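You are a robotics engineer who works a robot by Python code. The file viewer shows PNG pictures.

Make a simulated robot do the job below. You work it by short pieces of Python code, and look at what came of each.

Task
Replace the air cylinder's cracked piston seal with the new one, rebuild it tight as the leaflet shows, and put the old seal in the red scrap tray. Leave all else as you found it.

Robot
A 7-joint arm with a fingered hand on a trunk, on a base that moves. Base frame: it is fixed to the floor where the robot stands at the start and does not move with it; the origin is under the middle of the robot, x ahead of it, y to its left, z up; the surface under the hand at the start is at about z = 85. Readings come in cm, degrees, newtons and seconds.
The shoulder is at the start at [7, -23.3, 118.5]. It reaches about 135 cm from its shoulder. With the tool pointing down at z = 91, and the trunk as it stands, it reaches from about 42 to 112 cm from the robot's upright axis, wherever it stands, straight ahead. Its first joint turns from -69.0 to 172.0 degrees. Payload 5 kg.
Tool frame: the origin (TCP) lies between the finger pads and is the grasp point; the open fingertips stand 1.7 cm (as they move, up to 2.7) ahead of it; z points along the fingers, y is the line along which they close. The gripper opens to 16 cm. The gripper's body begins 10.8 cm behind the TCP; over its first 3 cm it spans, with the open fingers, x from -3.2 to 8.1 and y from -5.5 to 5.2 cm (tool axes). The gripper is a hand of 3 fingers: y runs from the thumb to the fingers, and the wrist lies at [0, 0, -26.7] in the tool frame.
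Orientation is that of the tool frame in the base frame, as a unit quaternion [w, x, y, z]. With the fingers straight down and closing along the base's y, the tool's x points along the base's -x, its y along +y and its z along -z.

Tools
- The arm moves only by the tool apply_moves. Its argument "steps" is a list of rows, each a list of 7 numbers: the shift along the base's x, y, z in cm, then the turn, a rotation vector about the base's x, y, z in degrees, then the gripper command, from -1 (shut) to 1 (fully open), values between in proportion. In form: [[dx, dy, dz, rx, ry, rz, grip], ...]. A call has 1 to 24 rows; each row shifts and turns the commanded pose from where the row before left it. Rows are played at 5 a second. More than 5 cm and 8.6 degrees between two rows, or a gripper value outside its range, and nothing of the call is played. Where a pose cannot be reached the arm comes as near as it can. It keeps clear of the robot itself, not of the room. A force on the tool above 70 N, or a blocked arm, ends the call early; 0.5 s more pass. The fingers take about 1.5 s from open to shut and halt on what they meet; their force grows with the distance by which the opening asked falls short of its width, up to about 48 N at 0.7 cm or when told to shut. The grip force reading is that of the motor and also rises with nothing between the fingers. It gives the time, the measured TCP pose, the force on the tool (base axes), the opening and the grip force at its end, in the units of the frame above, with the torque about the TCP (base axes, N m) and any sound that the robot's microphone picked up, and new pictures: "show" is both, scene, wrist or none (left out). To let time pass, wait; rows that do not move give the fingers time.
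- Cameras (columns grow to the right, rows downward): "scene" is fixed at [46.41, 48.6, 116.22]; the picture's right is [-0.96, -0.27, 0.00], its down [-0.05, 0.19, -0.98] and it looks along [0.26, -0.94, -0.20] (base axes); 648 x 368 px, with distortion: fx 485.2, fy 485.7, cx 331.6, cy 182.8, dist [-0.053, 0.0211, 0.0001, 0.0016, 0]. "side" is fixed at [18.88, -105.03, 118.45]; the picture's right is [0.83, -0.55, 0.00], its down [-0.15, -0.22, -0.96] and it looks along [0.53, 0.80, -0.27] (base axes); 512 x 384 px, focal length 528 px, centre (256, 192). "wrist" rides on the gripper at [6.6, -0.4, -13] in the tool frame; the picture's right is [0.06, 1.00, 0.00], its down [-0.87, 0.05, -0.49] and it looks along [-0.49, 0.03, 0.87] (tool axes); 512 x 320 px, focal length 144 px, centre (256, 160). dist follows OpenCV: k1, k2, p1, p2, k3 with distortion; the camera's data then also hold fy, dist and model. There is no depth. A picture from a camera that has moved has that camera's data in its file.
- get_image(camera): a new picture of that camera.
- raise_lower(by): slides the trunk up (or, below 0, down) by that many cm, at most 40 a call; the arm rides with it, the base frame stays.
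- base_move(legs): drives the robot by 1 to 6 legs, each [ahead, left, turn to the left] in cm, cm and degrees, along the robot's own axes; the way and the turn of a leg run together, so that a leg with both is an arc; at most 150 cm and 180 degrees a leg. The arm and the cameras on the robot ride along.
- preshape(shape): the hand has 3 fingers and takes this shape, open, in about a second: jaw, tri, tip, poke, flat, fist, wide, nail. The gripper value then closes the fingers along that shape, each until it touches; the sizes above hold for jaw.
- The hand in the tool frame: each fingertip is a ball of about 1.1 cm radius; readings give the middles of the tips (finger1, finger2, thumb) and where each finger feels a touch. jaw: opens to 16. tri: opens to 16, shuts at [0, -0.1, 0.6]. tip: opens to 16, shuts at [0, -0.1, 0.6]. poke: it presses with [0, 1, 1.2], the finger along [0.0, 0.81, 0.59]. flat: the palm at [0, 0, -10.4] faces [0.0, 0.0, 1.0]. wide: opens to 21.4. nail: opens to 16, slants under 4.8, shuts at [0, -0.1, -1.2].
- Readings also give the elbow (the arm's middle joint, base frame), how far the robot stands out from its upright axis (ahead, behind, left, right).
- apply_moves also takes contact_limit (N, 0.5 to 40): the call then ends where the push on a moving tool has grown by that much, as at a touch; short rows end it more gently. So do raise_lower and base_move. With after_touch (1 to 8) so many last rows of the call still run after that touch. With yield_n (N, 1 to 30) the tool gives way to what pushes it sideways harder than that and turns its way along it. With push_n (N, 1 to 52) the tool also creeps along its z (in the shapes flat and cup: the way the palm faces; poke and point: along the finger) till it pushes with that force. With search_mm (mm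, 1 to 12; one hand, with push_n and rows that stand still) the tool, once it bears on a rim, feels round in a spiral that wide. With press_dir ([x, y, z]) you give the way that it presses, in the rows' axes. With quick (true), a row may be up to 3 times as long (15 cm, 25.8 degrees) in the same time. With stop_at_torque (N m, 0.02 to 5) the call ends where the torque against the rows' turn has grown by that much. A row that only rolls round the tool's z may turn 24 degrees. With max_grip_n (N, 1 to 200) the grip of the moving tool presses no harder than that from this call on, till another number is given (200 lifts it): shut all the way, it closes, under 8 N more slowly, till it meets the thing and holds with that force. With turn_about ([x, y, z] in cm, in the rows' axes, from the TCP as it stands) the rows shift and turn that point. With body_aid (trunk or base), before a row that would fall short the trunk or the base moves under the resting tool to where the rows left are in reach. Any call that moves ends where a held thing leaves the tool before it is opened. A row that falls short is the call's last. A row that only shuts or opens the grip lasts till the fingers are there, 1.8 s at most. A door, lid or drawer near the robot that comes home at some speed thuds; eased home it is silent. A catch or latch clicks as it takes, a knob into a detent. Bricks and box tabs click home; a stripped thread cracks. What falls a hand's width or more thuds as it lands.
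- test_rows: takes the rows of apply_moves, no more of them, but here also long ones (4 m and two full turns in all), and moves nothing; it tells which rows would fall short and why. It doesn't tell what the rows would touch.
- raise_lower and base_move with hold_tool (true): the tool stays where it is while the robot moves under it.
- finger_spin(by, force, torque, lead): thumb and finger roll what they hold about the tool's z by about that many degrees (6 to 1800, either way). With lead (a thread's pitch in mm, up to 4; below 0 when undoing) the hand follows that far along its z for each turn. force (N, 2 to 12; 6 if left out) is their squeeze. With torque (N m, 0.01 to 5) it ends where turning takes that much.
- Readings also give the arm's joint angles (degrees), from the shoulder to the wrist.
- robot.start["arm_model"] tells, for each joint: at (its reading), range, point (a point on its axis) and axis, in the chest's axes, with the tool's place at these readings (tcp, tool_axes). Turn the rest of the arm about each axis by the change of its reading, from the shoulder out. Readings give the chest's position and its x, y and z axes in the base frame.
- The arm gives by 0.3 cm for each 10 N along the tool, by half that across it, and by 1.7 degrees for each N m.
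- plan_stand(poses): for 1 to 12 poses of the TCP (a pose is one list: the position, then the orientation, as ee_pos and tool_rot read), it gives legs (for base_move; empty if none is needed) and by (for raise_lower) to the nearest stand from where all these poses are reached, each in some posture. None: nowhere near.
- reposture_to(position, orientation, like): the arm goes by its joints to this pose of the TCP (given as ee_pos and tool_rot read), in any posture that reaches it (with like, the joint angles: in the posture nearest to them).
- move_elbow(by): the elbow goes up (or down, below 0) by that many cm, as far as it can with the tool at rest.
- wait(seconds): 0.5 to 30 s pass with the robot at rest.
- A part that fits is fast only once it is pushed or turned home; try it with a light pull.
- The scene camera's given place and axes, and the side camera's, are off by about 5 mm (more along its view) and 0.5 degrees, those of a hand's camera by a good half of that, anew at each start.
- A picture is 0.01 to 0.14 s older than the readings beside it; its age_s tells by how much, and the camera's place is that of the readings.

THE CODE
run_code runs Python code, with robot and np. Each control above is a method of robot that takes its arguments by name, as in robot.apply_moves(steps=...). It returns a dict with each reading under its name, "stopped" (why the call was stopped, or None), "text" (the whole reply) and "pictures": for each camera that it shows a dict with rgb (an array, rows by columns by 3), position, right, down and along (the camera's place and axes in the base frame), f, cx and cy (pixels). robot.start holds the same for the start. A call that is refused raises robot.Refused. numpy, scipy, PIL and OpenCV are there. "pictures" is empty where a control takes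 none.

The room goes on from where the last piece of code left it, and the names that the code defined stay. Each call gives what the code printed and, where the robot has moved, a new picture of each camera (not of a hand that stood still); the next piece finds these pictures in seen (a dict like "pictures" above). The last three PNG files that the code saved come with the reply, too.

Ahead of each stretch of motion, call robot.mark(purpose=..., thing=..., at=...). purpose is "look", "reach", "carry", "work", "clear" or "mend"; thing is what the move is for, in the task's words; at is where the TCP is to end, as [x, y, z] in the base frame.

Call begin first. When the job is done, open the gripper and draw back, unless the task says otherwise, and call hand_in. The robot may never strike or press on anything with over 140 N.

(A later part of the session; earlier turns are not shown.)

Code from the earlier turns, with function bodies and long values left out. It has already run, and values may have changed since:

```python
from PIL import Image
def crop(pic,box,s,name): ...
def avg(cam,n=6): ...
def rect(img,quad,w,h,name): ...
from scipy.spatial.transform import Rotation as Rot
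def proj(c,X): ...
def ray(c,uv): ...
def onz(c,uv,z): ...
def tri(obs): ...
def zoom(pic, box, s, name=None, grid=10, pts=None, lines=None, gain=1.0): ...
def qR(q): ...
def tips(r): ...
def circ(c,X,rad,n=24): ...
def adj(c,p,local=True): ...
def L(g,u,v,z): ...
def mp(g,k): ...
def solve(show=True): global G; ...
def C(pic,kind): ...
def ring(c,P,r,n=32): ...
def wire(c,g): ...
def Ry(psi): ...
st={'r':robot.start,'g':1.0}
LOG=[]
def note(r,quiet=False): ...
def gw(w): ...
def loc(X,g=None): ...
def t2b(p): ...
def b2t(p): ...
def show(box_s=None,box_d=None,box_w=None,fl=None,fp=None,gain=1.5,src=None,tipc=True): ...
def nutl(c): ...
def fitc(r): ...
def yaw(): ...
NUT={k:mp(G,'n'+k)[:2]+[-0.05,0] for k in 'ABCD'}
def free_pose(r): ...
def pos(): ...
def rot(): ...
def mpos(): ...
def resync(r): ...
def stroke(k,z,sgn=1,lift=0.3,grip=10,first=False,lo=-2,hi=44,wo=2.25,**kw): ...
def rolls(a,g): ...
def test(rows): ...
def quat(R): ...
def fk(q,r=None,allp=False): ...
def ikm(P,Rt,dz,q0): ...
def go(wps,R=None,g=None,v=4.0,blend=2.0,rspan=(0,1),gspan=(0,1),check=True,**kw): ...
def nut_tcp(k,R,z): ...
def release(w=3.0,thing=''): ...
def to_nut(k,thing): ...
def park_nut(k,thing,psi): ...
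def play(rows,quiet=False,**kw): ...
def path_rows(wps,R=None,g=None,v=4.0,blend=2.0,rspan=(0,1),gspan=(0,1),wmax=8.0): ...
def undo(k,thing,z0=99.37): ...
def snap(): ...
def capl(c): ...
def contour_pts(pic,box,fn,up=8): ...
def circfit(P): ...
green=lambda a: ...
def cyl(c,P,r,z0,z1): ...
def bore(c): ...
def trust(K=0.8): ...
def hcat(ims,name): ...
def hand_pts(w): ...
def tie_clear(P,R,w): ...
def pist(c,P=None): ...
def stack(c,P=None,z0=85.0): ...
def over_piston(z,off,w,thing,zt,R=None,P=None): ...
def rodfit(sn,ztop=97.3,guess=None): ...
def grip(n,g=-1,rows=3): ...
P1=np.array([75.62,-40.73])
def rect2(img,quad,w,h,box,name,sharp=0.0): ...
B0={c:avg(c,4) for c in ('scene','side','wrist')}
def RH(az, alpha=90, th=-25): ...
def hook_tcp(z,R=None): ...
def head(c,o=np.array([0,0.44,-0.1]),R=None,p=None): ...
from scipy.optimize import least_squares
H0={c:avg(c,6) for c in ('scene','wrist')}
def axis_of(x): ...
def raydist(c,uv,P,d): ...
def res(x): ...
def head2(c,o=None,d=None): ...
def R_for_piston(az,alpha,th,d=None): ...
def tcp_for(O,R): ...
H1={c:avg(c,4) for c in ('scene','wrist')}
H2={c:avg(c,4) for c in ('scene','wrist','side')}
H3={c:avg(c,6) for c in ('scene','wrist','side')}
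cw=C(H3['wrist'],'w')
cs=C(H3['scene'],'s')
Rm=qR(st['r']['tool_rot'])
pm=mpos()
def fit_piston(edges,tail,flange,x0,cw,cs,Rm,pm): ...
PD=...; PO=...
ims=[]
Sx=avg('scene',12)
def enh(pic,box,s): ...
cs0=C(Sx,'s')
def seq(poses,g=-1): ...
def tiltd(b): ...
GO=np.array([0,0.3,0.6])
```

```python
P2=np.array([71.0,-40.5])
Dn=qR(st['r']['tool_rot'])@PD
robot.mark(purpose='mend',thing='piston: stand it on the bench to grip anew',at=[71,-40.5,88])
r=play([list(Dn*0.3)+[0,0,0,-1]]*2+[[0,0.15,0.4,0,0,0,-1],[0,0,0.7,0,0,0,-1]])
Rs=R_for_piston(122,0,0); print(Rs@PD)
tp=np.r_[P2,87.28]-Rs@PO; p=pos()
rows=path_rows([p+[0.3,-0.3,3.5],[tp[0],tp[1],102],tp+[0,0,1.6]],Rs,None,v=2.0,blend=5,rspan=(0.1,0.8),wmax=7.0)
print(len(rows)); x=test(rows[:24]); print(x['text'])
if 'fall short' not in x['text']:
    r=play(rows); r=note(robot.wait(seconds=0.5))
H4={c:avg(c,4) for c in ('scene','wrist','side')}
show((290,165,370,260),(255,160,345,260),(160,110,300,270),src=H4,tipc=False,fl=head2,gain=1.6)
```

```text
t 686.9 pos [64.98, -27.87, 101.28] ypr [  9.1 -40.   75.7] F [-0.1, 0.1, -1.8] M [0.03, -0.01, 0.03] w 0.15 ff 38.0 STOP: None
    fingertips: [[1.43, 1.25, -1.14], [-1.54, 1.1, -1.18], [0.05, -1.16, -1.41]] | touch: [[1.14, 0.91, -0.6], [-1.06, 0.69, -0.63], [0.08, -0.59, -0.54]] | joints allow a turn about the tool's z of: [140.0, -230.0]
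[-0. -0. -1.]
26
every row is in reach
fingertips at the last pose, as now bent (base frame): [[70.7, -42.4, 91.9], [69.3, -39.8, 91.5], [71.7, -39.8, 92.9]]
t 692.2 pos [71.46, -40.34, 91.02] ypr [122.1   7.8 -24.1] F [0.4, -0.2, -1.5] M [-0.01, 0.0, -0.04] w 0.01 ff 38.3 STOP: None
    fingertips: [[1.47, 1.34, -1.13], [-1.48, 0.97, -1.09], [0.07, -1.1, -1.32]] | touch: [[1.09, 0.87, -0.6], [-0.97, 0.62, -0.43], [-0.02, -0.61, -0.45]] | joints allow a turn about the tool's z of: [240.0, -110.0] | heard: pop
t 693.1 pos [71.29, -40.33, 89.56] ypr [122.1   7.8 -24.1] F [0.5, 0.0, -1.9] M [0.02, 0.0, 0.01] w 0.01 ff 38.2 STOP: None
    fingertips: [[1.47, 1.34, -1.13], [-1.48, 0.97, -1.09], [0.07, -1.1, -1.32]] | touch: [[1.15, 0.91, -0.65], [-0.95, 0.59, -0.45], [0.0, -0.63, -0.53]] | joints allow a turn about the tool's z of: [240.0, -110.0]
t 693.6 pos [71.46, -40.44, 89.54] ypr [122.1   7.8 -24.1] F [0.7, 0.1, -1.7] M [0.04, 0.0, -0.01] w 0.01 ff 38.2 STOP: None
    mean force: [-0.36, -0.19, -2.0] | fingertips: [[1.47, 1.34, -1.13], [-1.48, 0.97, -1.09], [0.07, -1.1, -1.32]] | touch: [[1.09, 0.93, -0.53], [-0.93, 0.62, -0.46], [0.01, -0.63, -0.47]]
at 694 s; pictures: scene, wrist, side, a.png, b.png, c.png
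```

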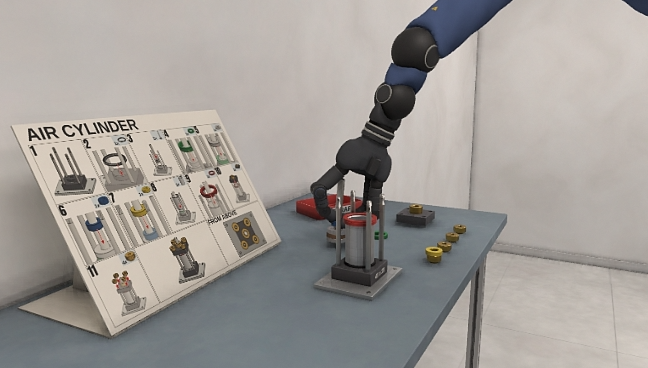

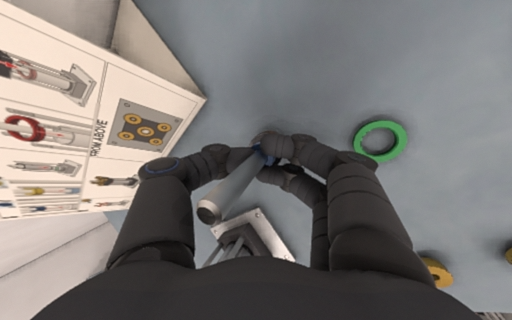

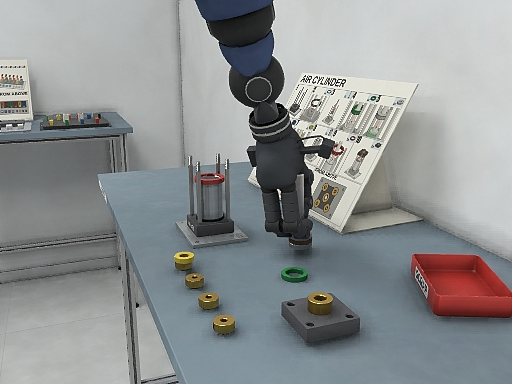

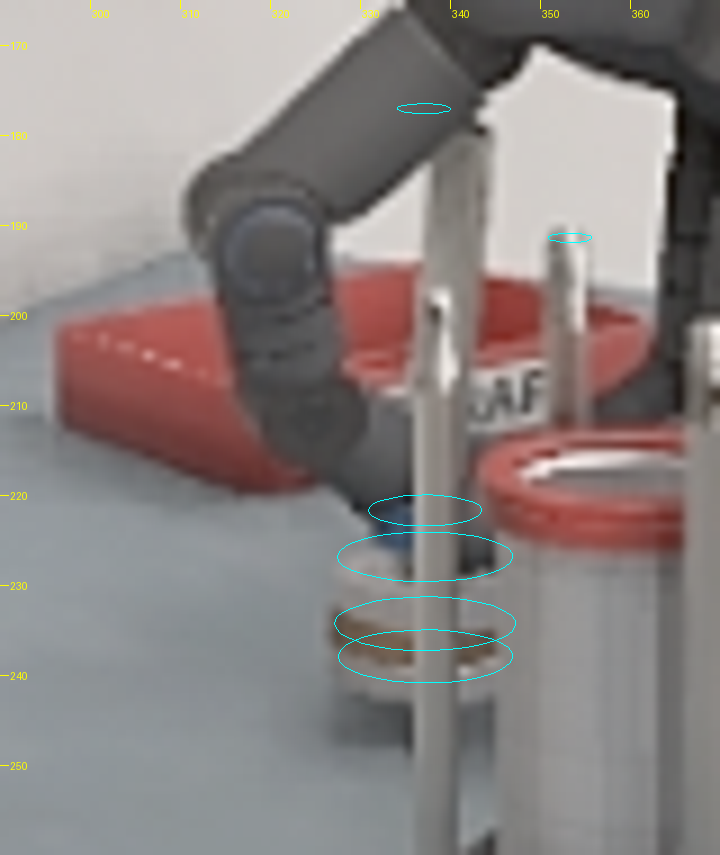

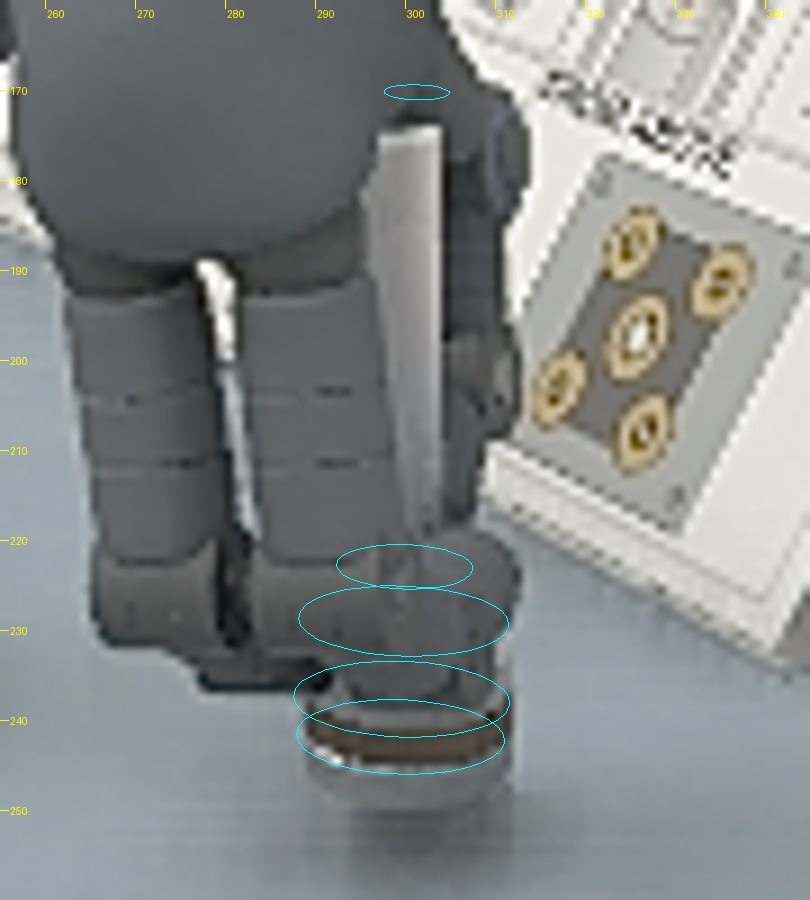

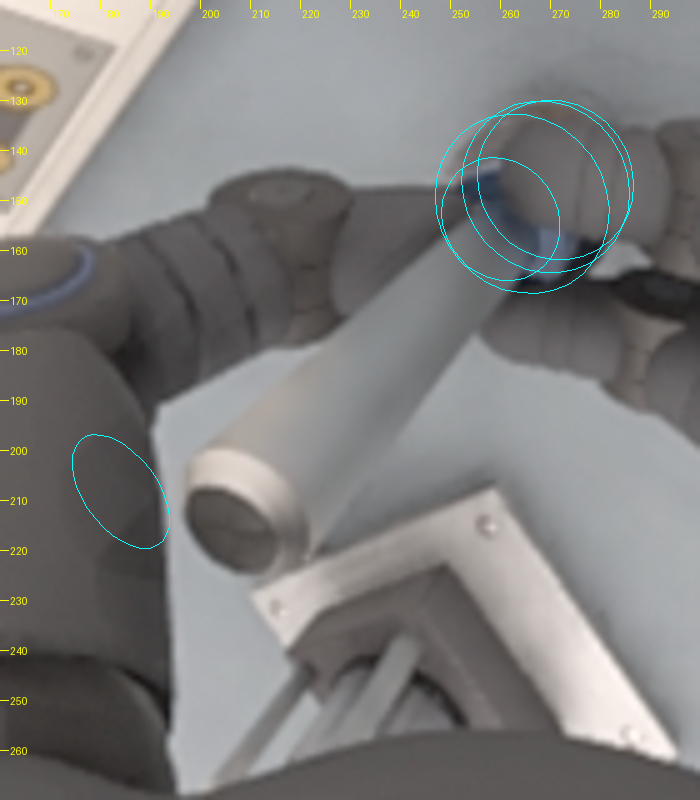

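```python
cw=C(H4['wrist'],'w'); cs=C(H4['scene'],'s'); cd=C(H4['side'],'d')
T,e=tri([(cs,(341.3,179.7)),(cd,(300,174.6)),(cw,(206.3,215.8))]); print('top',T,e)
Bt,e=tri([(cs,(336.3,239.6)),(cd,(300,245.8))]); print('bottom',Bt,e, np.linalg.norm(T-Bt))
Dn=(Bt-T)/np.linalg.norm(Bt-T); print(Dn,np.degrees(np.arccos(-Dn[2])))
Rm=qR(st['r']['tool_rot']); PD=Rm.T@Dn; PO=Rm.T@(T+Dn*10.02-mpos()); print(PO,PD)
show((300,170,370,255),(270,165,330,260),(180,120,300,235),src=H4,tipc=False,fl=head2,gain=1.6)
```

```text
top [ 70.3  -41.03  98.4 ] [array([ 0.2, -0.4]), array([-1. , -0.4]), array([ 0.5, -5.2])]
bottom [ 71.16 -40.76  86.04] [array([0.5, 0.7]), array([ 0.6, -0.8])] 12.39583190306579
[ 0.07  0.02 -1.  ] 4.198095933698369
[-0.09  1.    0.8 ] [-0.12  0.34  0.93]
at 694 s; pictures: a.png, b.png, c.png
```

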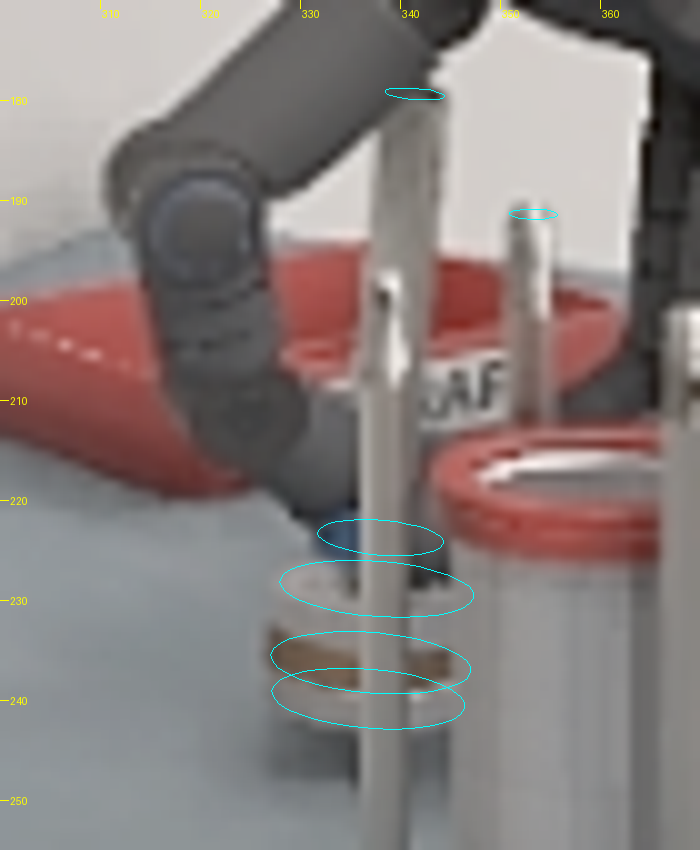

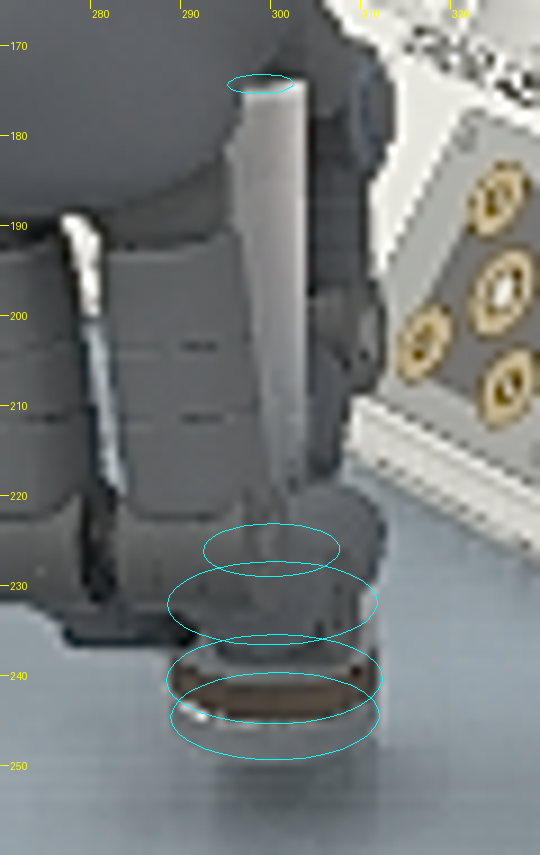

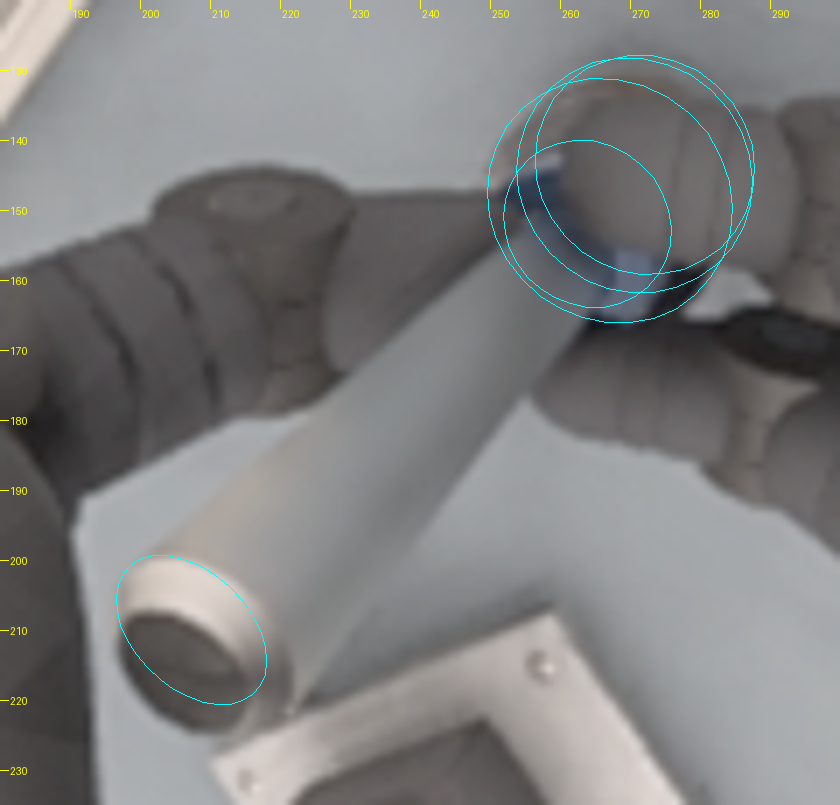

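```python
hcat([zoom(B0['side'],(170,150,255,250),6,grid=0),zoom(H4['side'],(170,150,255,250),6,grid=0)],'a.png')
hcat([zoom(B0['scene'],(310,185,405,300),6,grid=0),zoom(H4['scene'],(310,185,405,300),6,grid=0)],'b.png')
print([l['text'] for l in LOG if 'pop' in l['text']][-1])
print([l['time'] for l in LOG if 'heard' in l['text']])
```

```text
time: 692.2
ee_pos: [71.46, -40.34, 91.02]
tool_rot: [-0.15, 0.861, -0.46, 0.159]
force: [0.4, -0.2, -1.5]
torque: [-0.01, 0.0, -0.04]
gripper_width: 0.01
finger_force: 38.3
shape: nail
fingertips: [[1.47, 1.34, -1.13], [-1.48, 0.97, -1.09], [0.07, -1.1, -1.32]]
touch: [[1.09, 0.87, -0.6], [-0.97, 0.62, -0.43], [-0.02, -0.61, -0.45]]
joint angles: [-30.0, 131.6, 12.1, 124.7, -31.4, -1.6, -65.3]
elbow: [29.43, -64.86, 149.56]
joints allow a turn about the tool's z of: [240.0, -110.0]
trunk travel left (down, up): [-57.5, 36.5]
robot x, y, heading: [-0.01, 0.06, -0.2]
stands out: [76.4, 28.0, 28.0, 75.7]
chest position: [0.47, -0.63, 118.44]
chest axes: [[1.0, -0.0001, -0.0036], [0.0001, 1.0, 0.0052], [0.0036, -0.0052, 1.0]]
heard: pop
[692.2]
at 694 s; pictures: a.png, b.png
```

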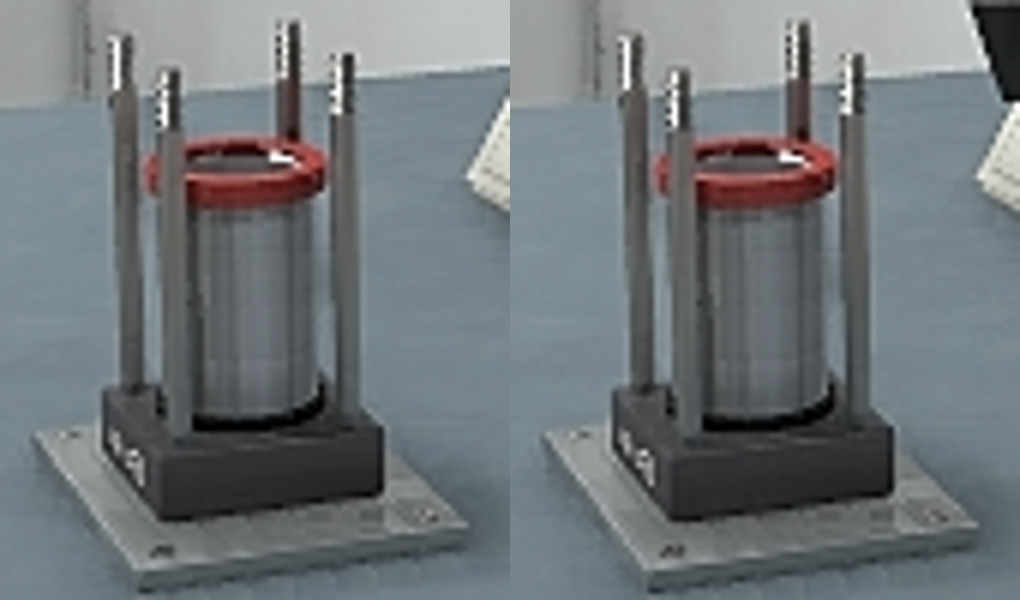

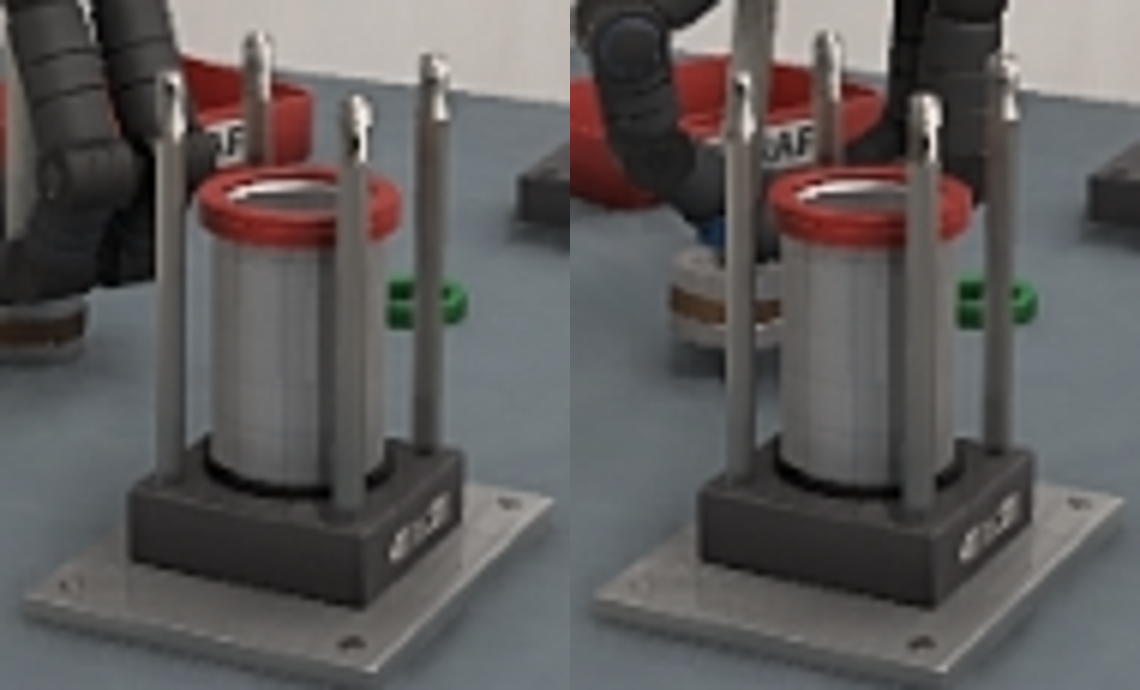

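```python
trust()
rv=np.cross(Dn,[0,0,-1]); Rc=Rot.from_rotvec(rv).as_matrix()@rot()
P2=np.array([71.1,-40.7])
tp=np.r_[P2,87.28]-Rc@PO
robot.mark(purpose='mend',thing='piston: stand it on the bench to grip anew',at=list(tp))
r=go([tp+[0,0,0.35],tp-[0,0,0.35]],Rc,v=0.35,rspan=(0,0.5),contact_limit=2.5)
r=note(robot.wait(seconds=0.5))
H5={c:avg(c,4) for c in ('scene','wrist','side')}
show((300,170,370,255),(270,165,330,260),(180,120,300,235),src=H5,tipc=False,fl=lambda c:stack(c,P2),gain=1.6)
```

```text
t 695.3 pos [71.59, -40.25, 88.43] ypr [122.5   6.8 -20. ] F [0.6, 0.5, -1.1] M [-0.01, 0.01, 0.0] w 0.01 ff 37.8 STOP: stopped in row 6: the force on the tool changed by as much as was asked; the commanded pose now lies on the row's line, as far along as the tool got
    fingertips: [[1.47, 1.34, -1.13], [-1.48, 0.97, -1.09], [0.07, -1.1, -1.32]] | touch: [[1.08, 0.93, -0.56], [-0.99, 0.61, -0.55], [-0.02, -0.56, -0.5]] | joints allow a turn about the tool's z of: [240.0, -110.0] | stopped in row 6: the force on the tool changed by as much as was asked; the commanded pose now lies on the row's line, as far along as the tool got
t 695.8 pos [71.59, -40.25, 88.43] ypr [122.5   6.8 -20. ] F [0.4, 0.2, -0.7] M [-0.06, 0.04, -0.03] w 0.01 ff 37.5 STOP: None
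    mean force: [-0.12, 0.38, -0.59] | fingertips: [[1.47, 1.34, -1.13], [-1.48, 0.97, -1.09], [0.07, -1.1, -1.32]] | touch: [[1.13, 0.92, -0.61], [-1.02, 0.57, -0.5], [-0.03, -0.58, -0.54]]
at 696 s; pictures: scene, wrist, side, a.png, b.png, c.png
```

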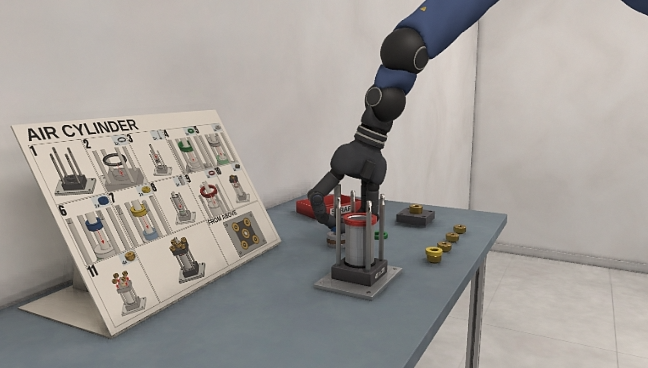

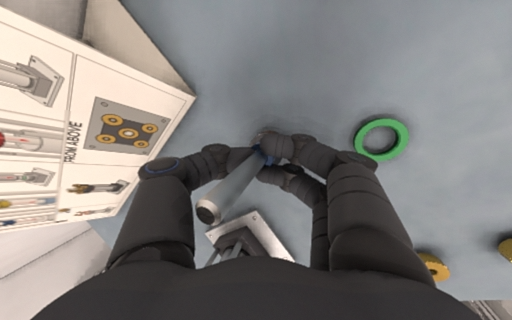

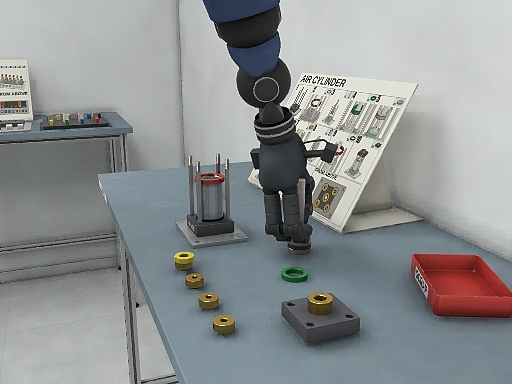

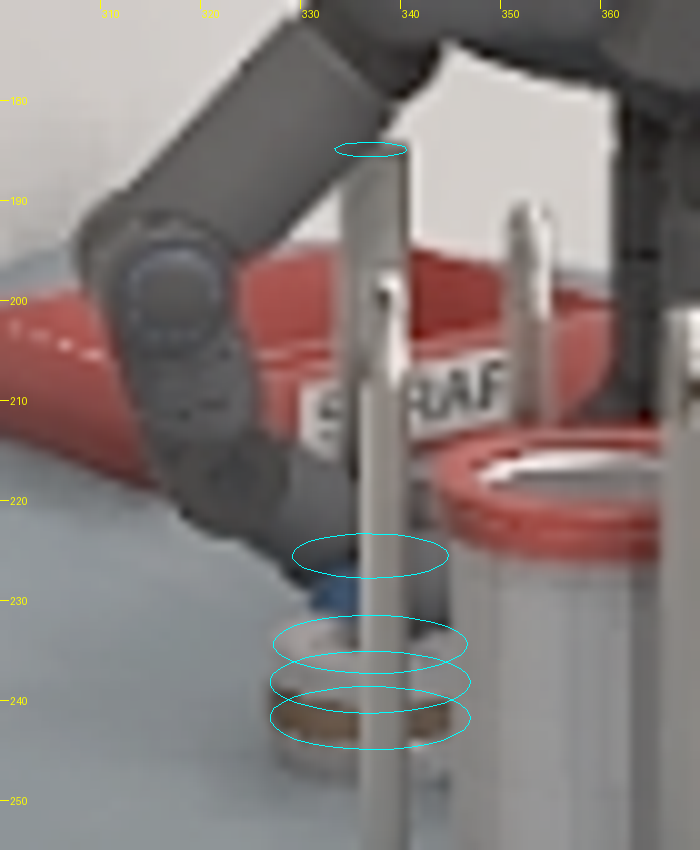

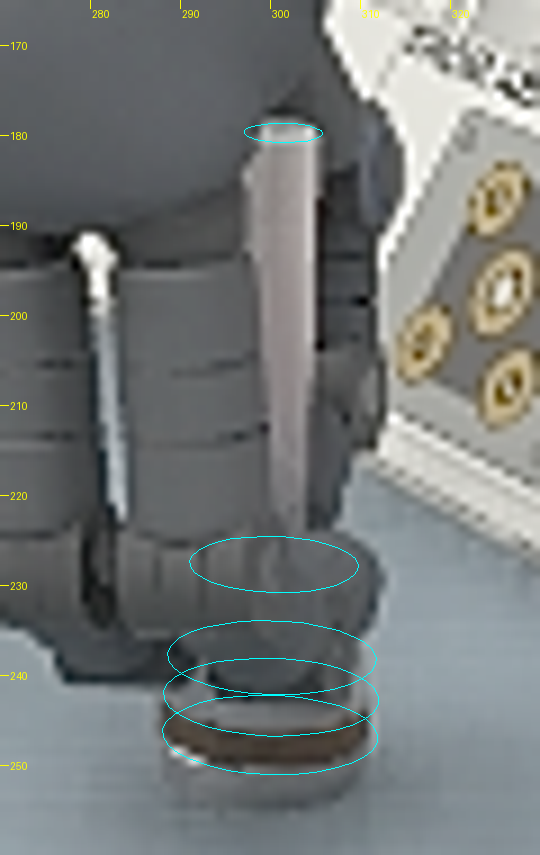

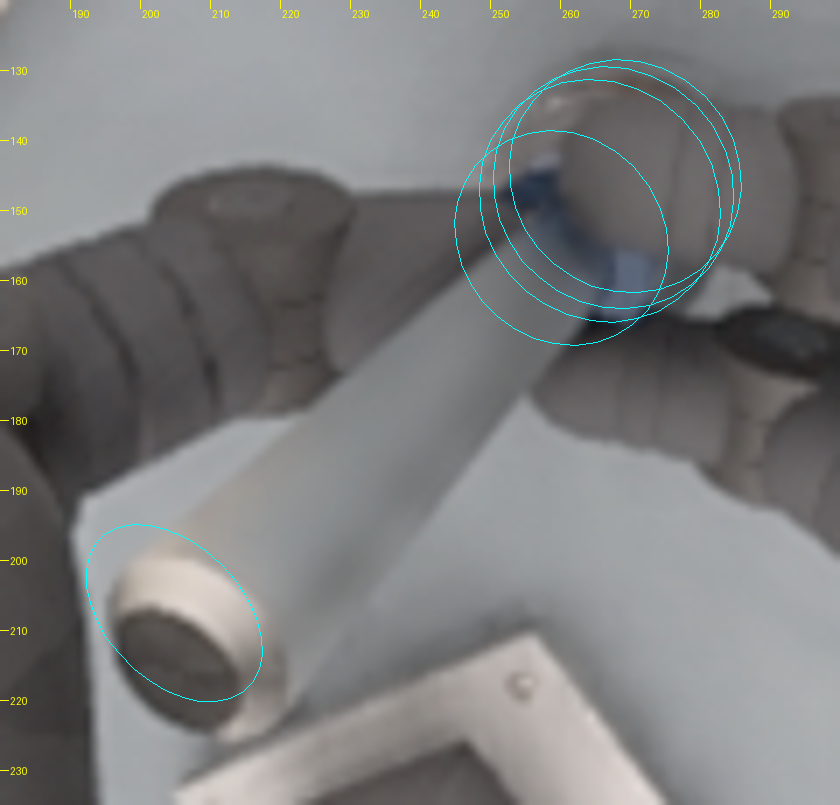

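```python
P2=np.array([71.05,-40.65]); P1=P2
robot.mark(purpose='reach',thing='piston disc with the blue ring',at=[71.3,-40.85,87.8])
r=play([[0,0,0,0,0,0,gw(3.2)]],max_grip_n=6)
Rn=Ry(50); tp=np.r_[P2,90.6]-Rn@np.array([0,0.3,0])
r=go([tp],Rn,v=1.0)
r=note(robot.preshape(shape='tip')); st['g']=1
H6={c:avg(c,5) for c in ('scene','wrist','side')}
show((315,210,360,255),(277,215,322,260),(216,110,296,190),src=H6,tipc=False,fl=lambda c:stack(c,P2)[:3]+[ring(c,np.r_[P2,88.33],1.25)],gain=1.6)
```

```text
t 697.5 pos [71.59, -40.25, 88.45] ypr [122.5   6.8 -20.1] F [-0.4, 0.9, -0.1] M [0.02, 0.02, -0.02] w 3.3 ff 0.1 STOP: None
    mean force: [0.08, 0.14, -0.24] | fingertips: [[1.51, 2.71, -1.17], [-1.43, 2.64, -1.06], [-0.01, -2.87, -1.35]] | joints allow a turn about the tool's z of: [240.0, -110.0]
t 700.1 pos [71.23, -40.81, 90.64] ypr [50.2  0.1  0. ] F [0.3, 0.0, 0.3] M [0.04, 0.0, 0.04] w 3.26 ff 0.1 STOP: None
    fingertips: [[1.51, 2.71, -1.17], [-1.43, 2.64, -1.06], [-0.01, -2.87, -1.35]] | joints allow a turn about the tool's z of: [170.0, -180.0]
t 701.0 pos [71.2, -40.84, 90.63] ypr [50.2  0.1  0. ] F [0.7, 0.9, -0.7] M [-0.03, 0.01, 0.01] w 15.85 ff 0.0 STOP: None
    fingertips: [[1.58, 9.03, 0.62], [-1.53, 9.02, 0.68], [0.02, -8.9, 0.61]]
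at 701 s; pictures: scene, wrist, side, a.png, b.png, c.png
```

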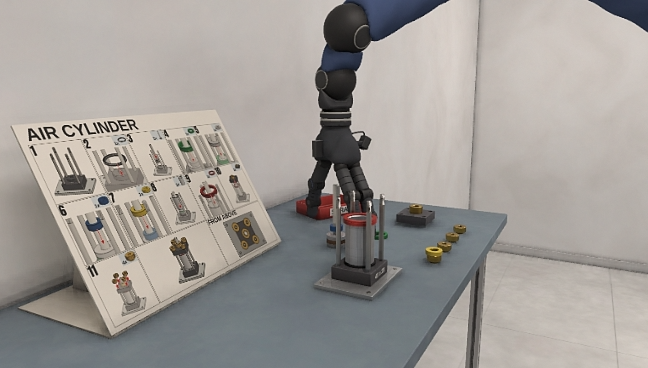

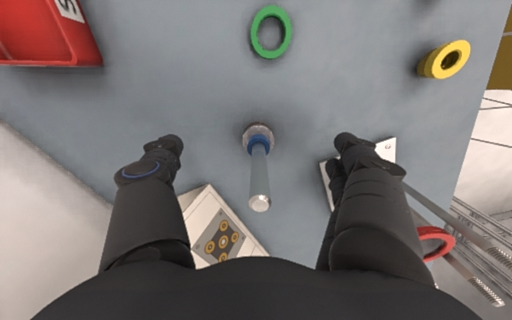

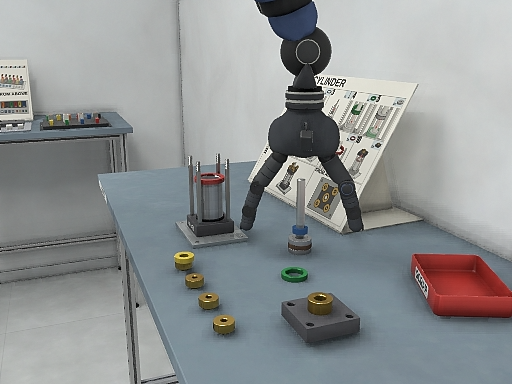

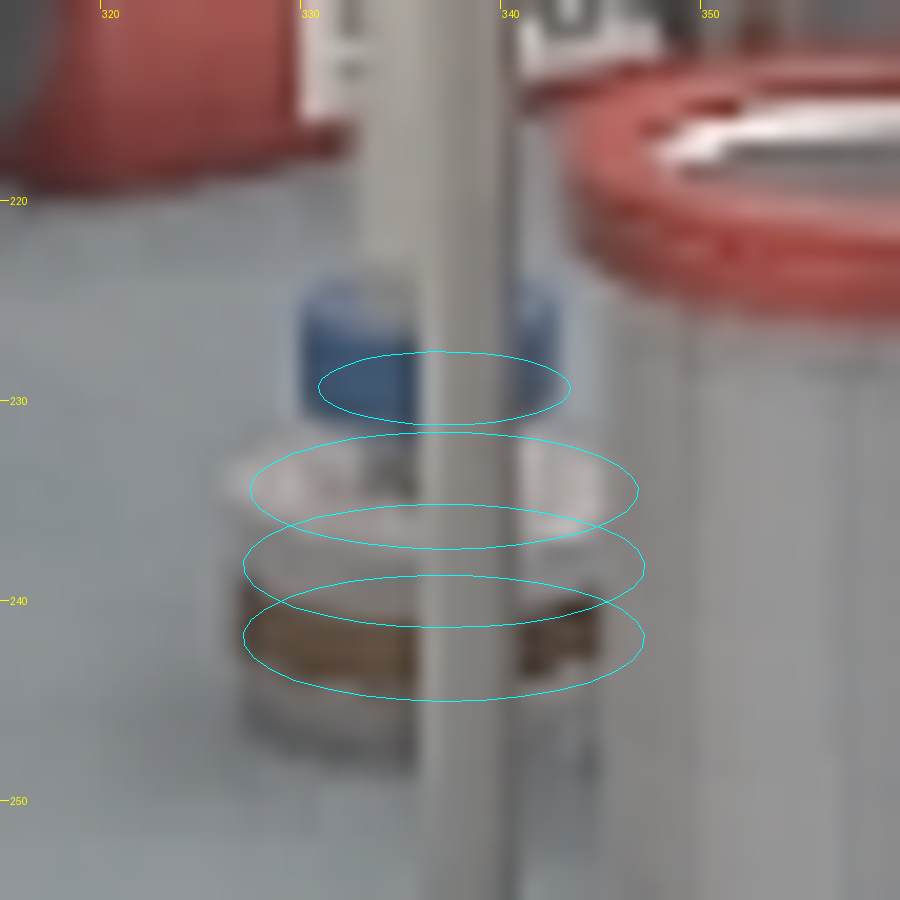

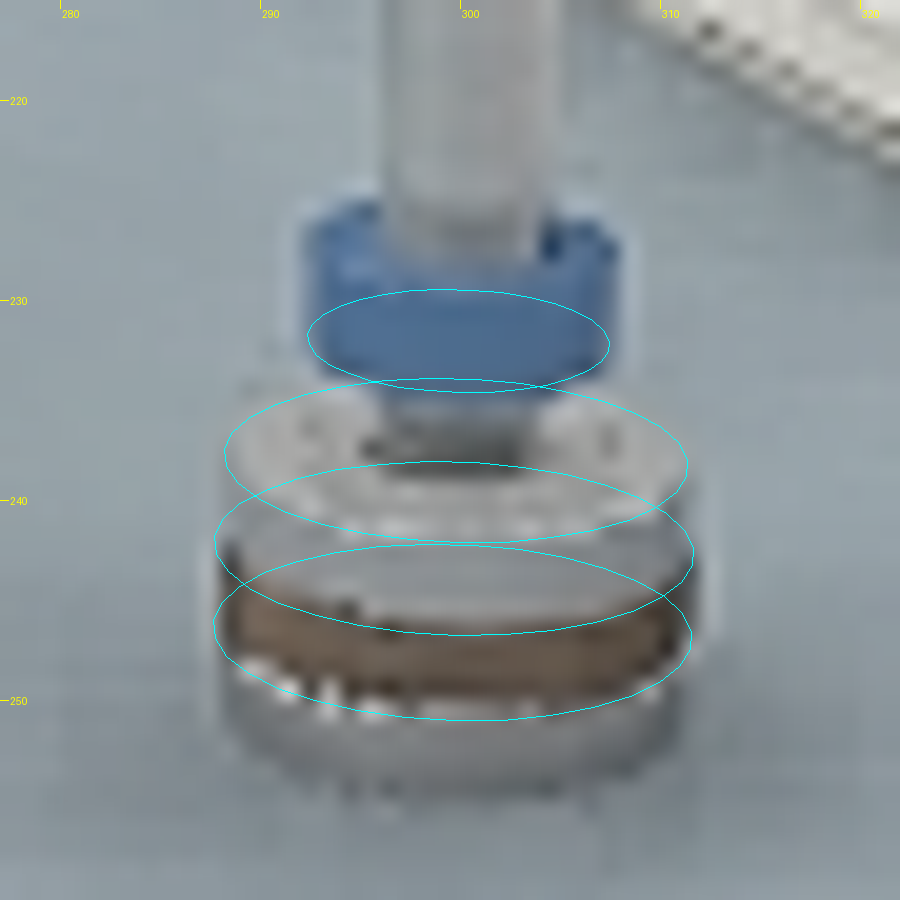

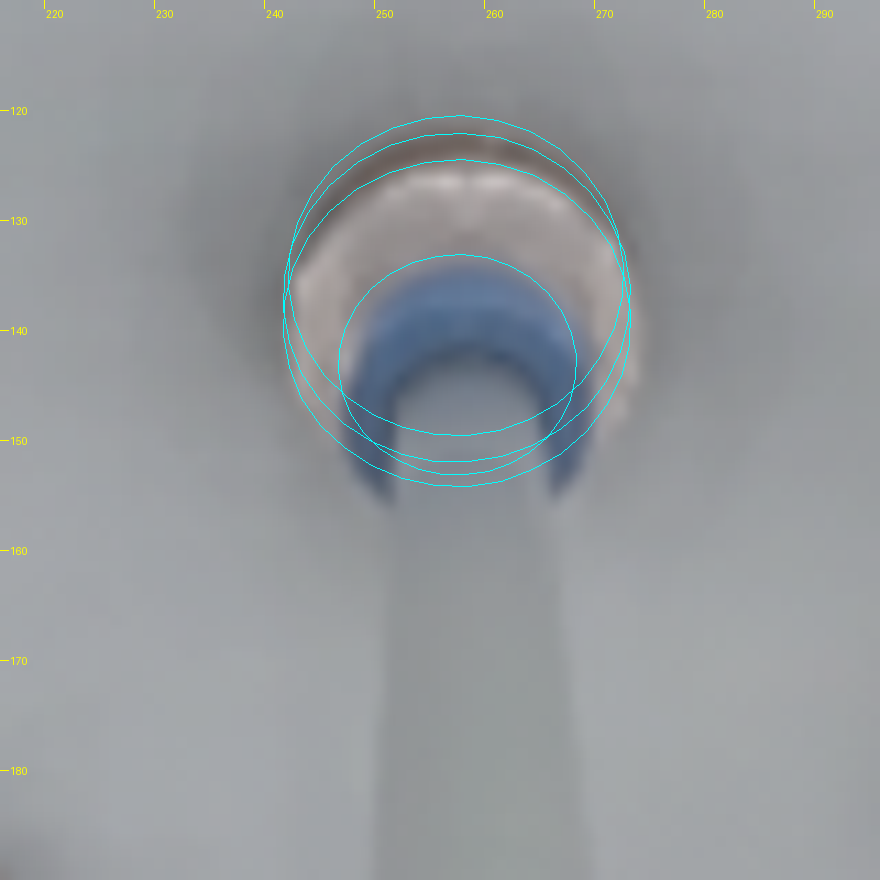

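```python
P2=np.array([71.12,-40.6]); P1=P2
trust()
DO=np.array([0,0.3,0]); Rn=Ry(50)
tp=np.r_[P2,87.8]-Rn@DO
robot.mark(purpose='reach',thing='piston disc with the blue ring',at=list(tp))
r=go([tp+[0,0,0.5]],Rn,gw(4.6),v=0.5)
trust()
r=go([tp],Rn,gw(4.2),v=0.3)
r=grip(7)
robot.mark(purpose='carry',thing='piston disc with the blue ring',at=[57.98,-61.6,90.2])
DG=dict(st['r']); DGW=avg('wrist',4)
r=go([pos()+[0,0,2.6]],v=0.5)
r=note(robot.wait(seconds=0.5))
H7={c:avg(c,4) for c in ('scene','wrist','side')}
show(None,(270,200,330,260),(216,110,296,190),src=H7,tipc=False,gain=1.6)
```

```text
t 702.6 pos [71.44, -40.78, 88.31] ypr [50.2  0.1  0. ] F [-0.3, 0.1, 0.4] M [0.02, -0.03, 0.02] w 7.61 ff 0.0 STOP: None
    fingertips: [[1.53, 4.25, 0.69], [-1.53, 4.44, 0.71], [-0.04, -5.52, 0.49]] | joints allow a turn about the tool's z of: [170.0, -180.0]
t 703.8 pos [71.2, -40.72, 87.81] ypr [50.2  0.1  0. ] F [-0.8, 0.3, -0.3] M [0.0, 0.03, 0.02] w 4.37 ff 0.1 STOP: None
    fingertips: [[1.55, 3.08, 0.53], [-1.52, 3.21, 0.63], [0.03, -3.53, 0.48]] | joints allow a turn about the tool's z of: [170.0, -180.0]
t 705.2 pos [71.21, -40.71, 87.81] ypr [50.2  0.1  0. ] F [-1.0, -0.5, -0.6] M [-0.01, -0.02, -0.04] w 3.07 ff 7.3 STOP: None
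    mean force: [-0.29, 0.12, 0.12] | fingertips: [[1.5, 2.46, 0.64], [-1.5, 2.51, 0.6], [0.02, -2.63, 0.46]] | touch: [[1.11, 1.63, 0.57], [-1.01, 1.87, 0.6], [0.05, -1.76, 0.5]] | joints allow a turn about the tool's z of: [170.0, -180.0]
touch circle: tool [-0.13  0.16] r 1.93 base [ 71.22 -40.54  87.25]
t 706.9 pos [71.42, -40.75, 90.45] ypr [50.2  0.1  0. ] F [-1.0, -0.7, -0.9] M [0.0, 0.02, 0.01] w 3.06 ff 7.2 STOP: None
    fingertips: [[1.5, 2.46, 0.64], [-1.5, 2.51, 0.6], [0.02, -2.63, 0.46]] | touch: [[1.1, 1.63, 0.62], [-1.05, 1.78, 0.65], [0.07, -1.74, 0.47]] | joints allow a turn about the tool's z of: [170.0, -180.0]
t 707.4 pos [71.41, -40.78, 90.46] ypr [50.2  0.1  0. ] F [-0.6, 0.7, -0.6] M [0.01, 0.0, 0.0] w 3.06 ff 6.8 STOP: None
    mean force: [-0.05, -0.39, -0.06] | fingertips: [[1.5, 2.46, 0.64], [-1.5, 2.51, 0.6], [0.02, -2.63, 0.46]] | touch: [[1.04, 1.72, 0.6], [-1.02, 1.84, 0.62], [0.15, -1.72, 0.49]]
at 707 s; pictures: scene, wrist, side, b.png, c.png
```

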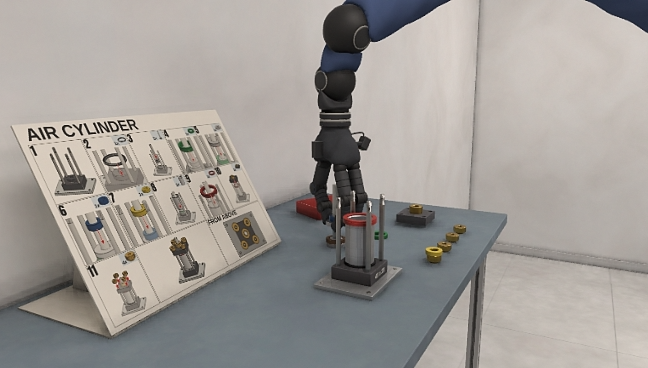

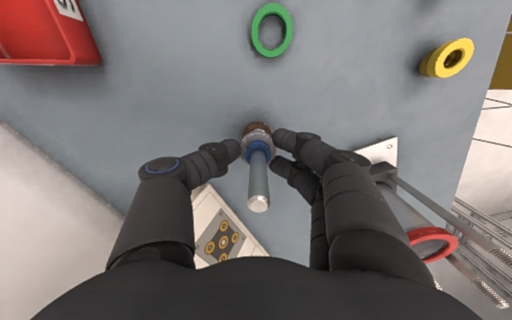

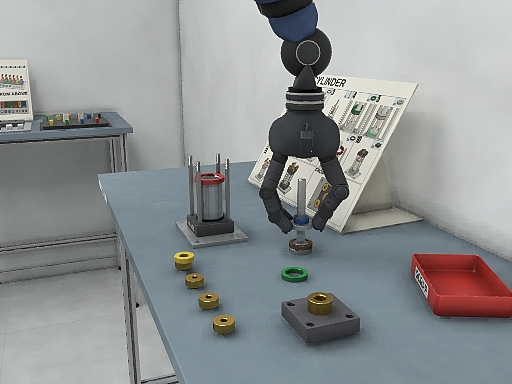

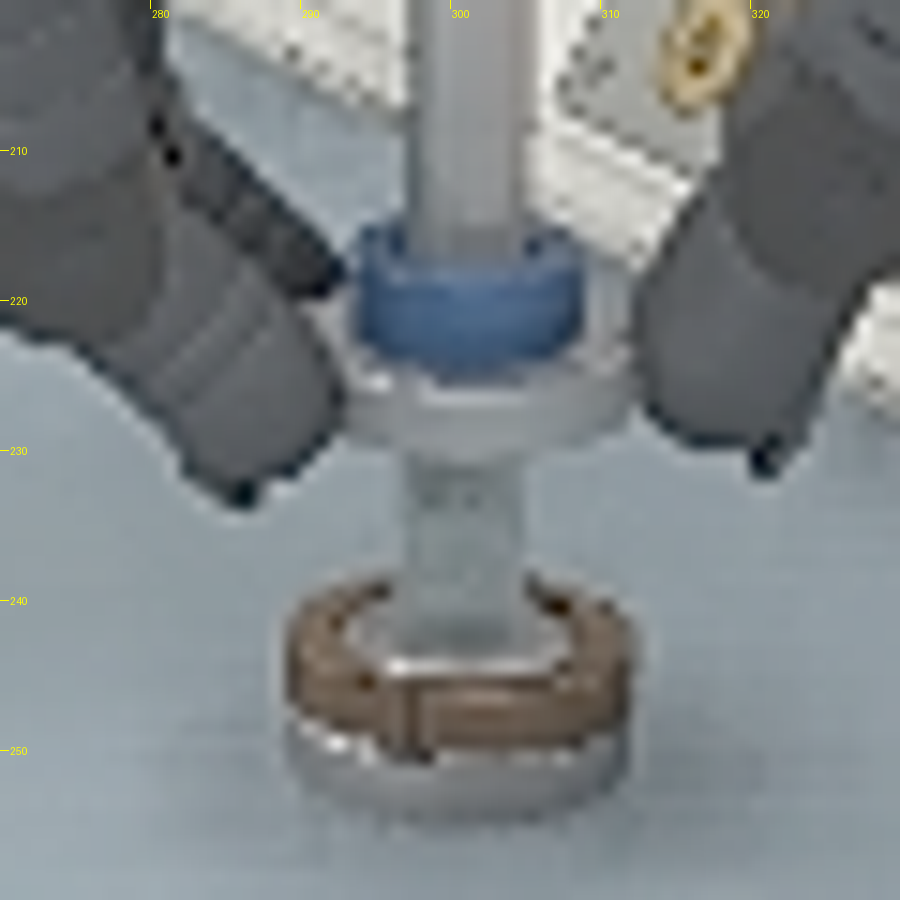

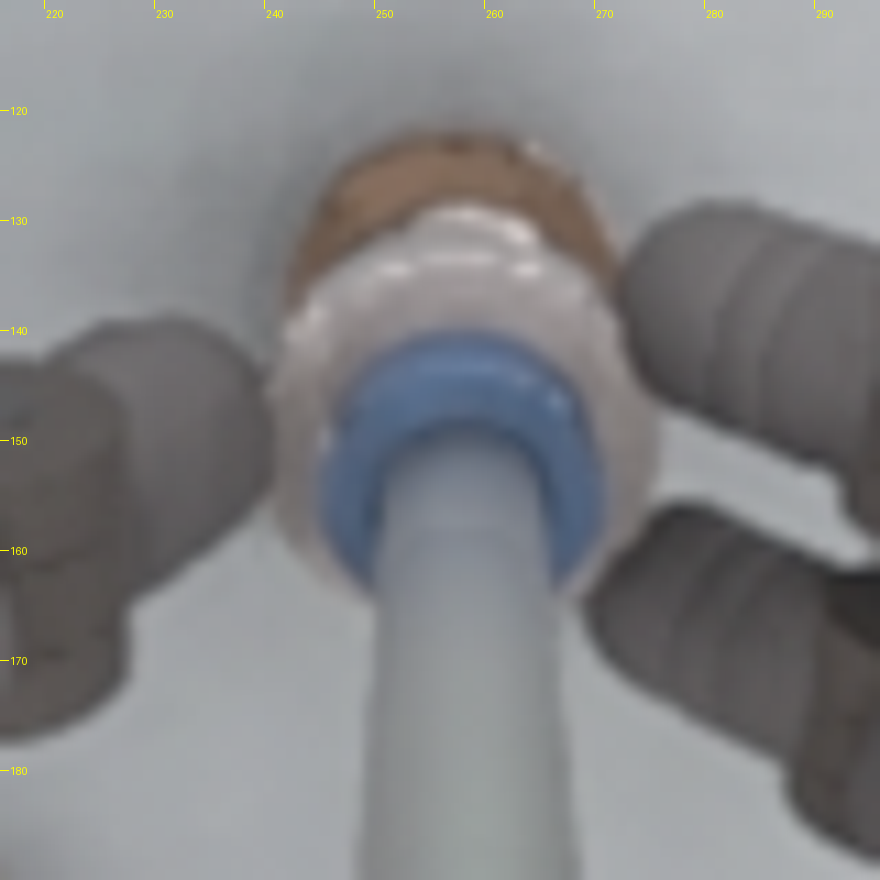

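```python
BU=np.array([57.75,-61.4]); DO=np.array([-0.05,0.22,0])
trust(0.5); p=pos()
r=go([[p[0],p[1],99.6]],v=1.2,contact_limit=5)
if not r['stopped']:
    DEXIT=dict(r)
    p=pos(); Rb=Ry(50); tp=np.r_[BU,90.2]-Rb@DO
    r=go([[p[0],p[1],101.5],[tp[0],tp[1],98],tp+[0,0,1.0]],Rb,v=3.0,blend=4)
    H8={c:avg(c,4) for c in ('scene','wrist','side')}
    show((395,175,440,225),(295,260,350,320),(216,100,296,180),src=H8,tipc=False,gain=1.6,fl=lambda c:[ring(c,np.r_[BU,88.9],1.5),ring(c,np.r_[BU,87.2],1.5),ring(c,t2b(DO+[0,0,1.3]),1.93)])
```

```text
t 711.5 pos [71.45, -40.79, 99.49] ypr [50.2  0.1  0. ] F [0.7, 0.0, -0.3] M [0.01, 0.0, 0.03] w 3.06 ff 7.2 STOP: None
    fingertips: [[1.5, 2.46, 0.64], [-1.5, 2.51, 0.6], [0.02, -2.63, 0.46]] | touch: [[1.09, 1.64, 0.58], [-1.07, 1.81, 0.68], [0.09, -1.72, 0.46]] | joints allow a turn about the tool's z of: [170.0, -180.0]
t 714.7 pos [57.96, -61.46, 91.16] ypr [50.2  0.1  0. ] F [0.1, -0.4, -0.1] M [0.0, 0.06, 0.0] w 2.97 ff 7.4 STOP: None
    fingertips: [[1.5, 2.46, 0.64], [-1.55, 2.52, 0.78], [0.02, -2.63, 0.46]] | touch: [[1.16, 1.67, 0.52], [-1.06, 1.82, 0.59], [0.24, -1.76, 0.53]] | joints allow a turn about the tool's z of: [190.0, -160.0]
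at 715 s; pictures: scene, wrist, side, a.png, b.png, c.png
```

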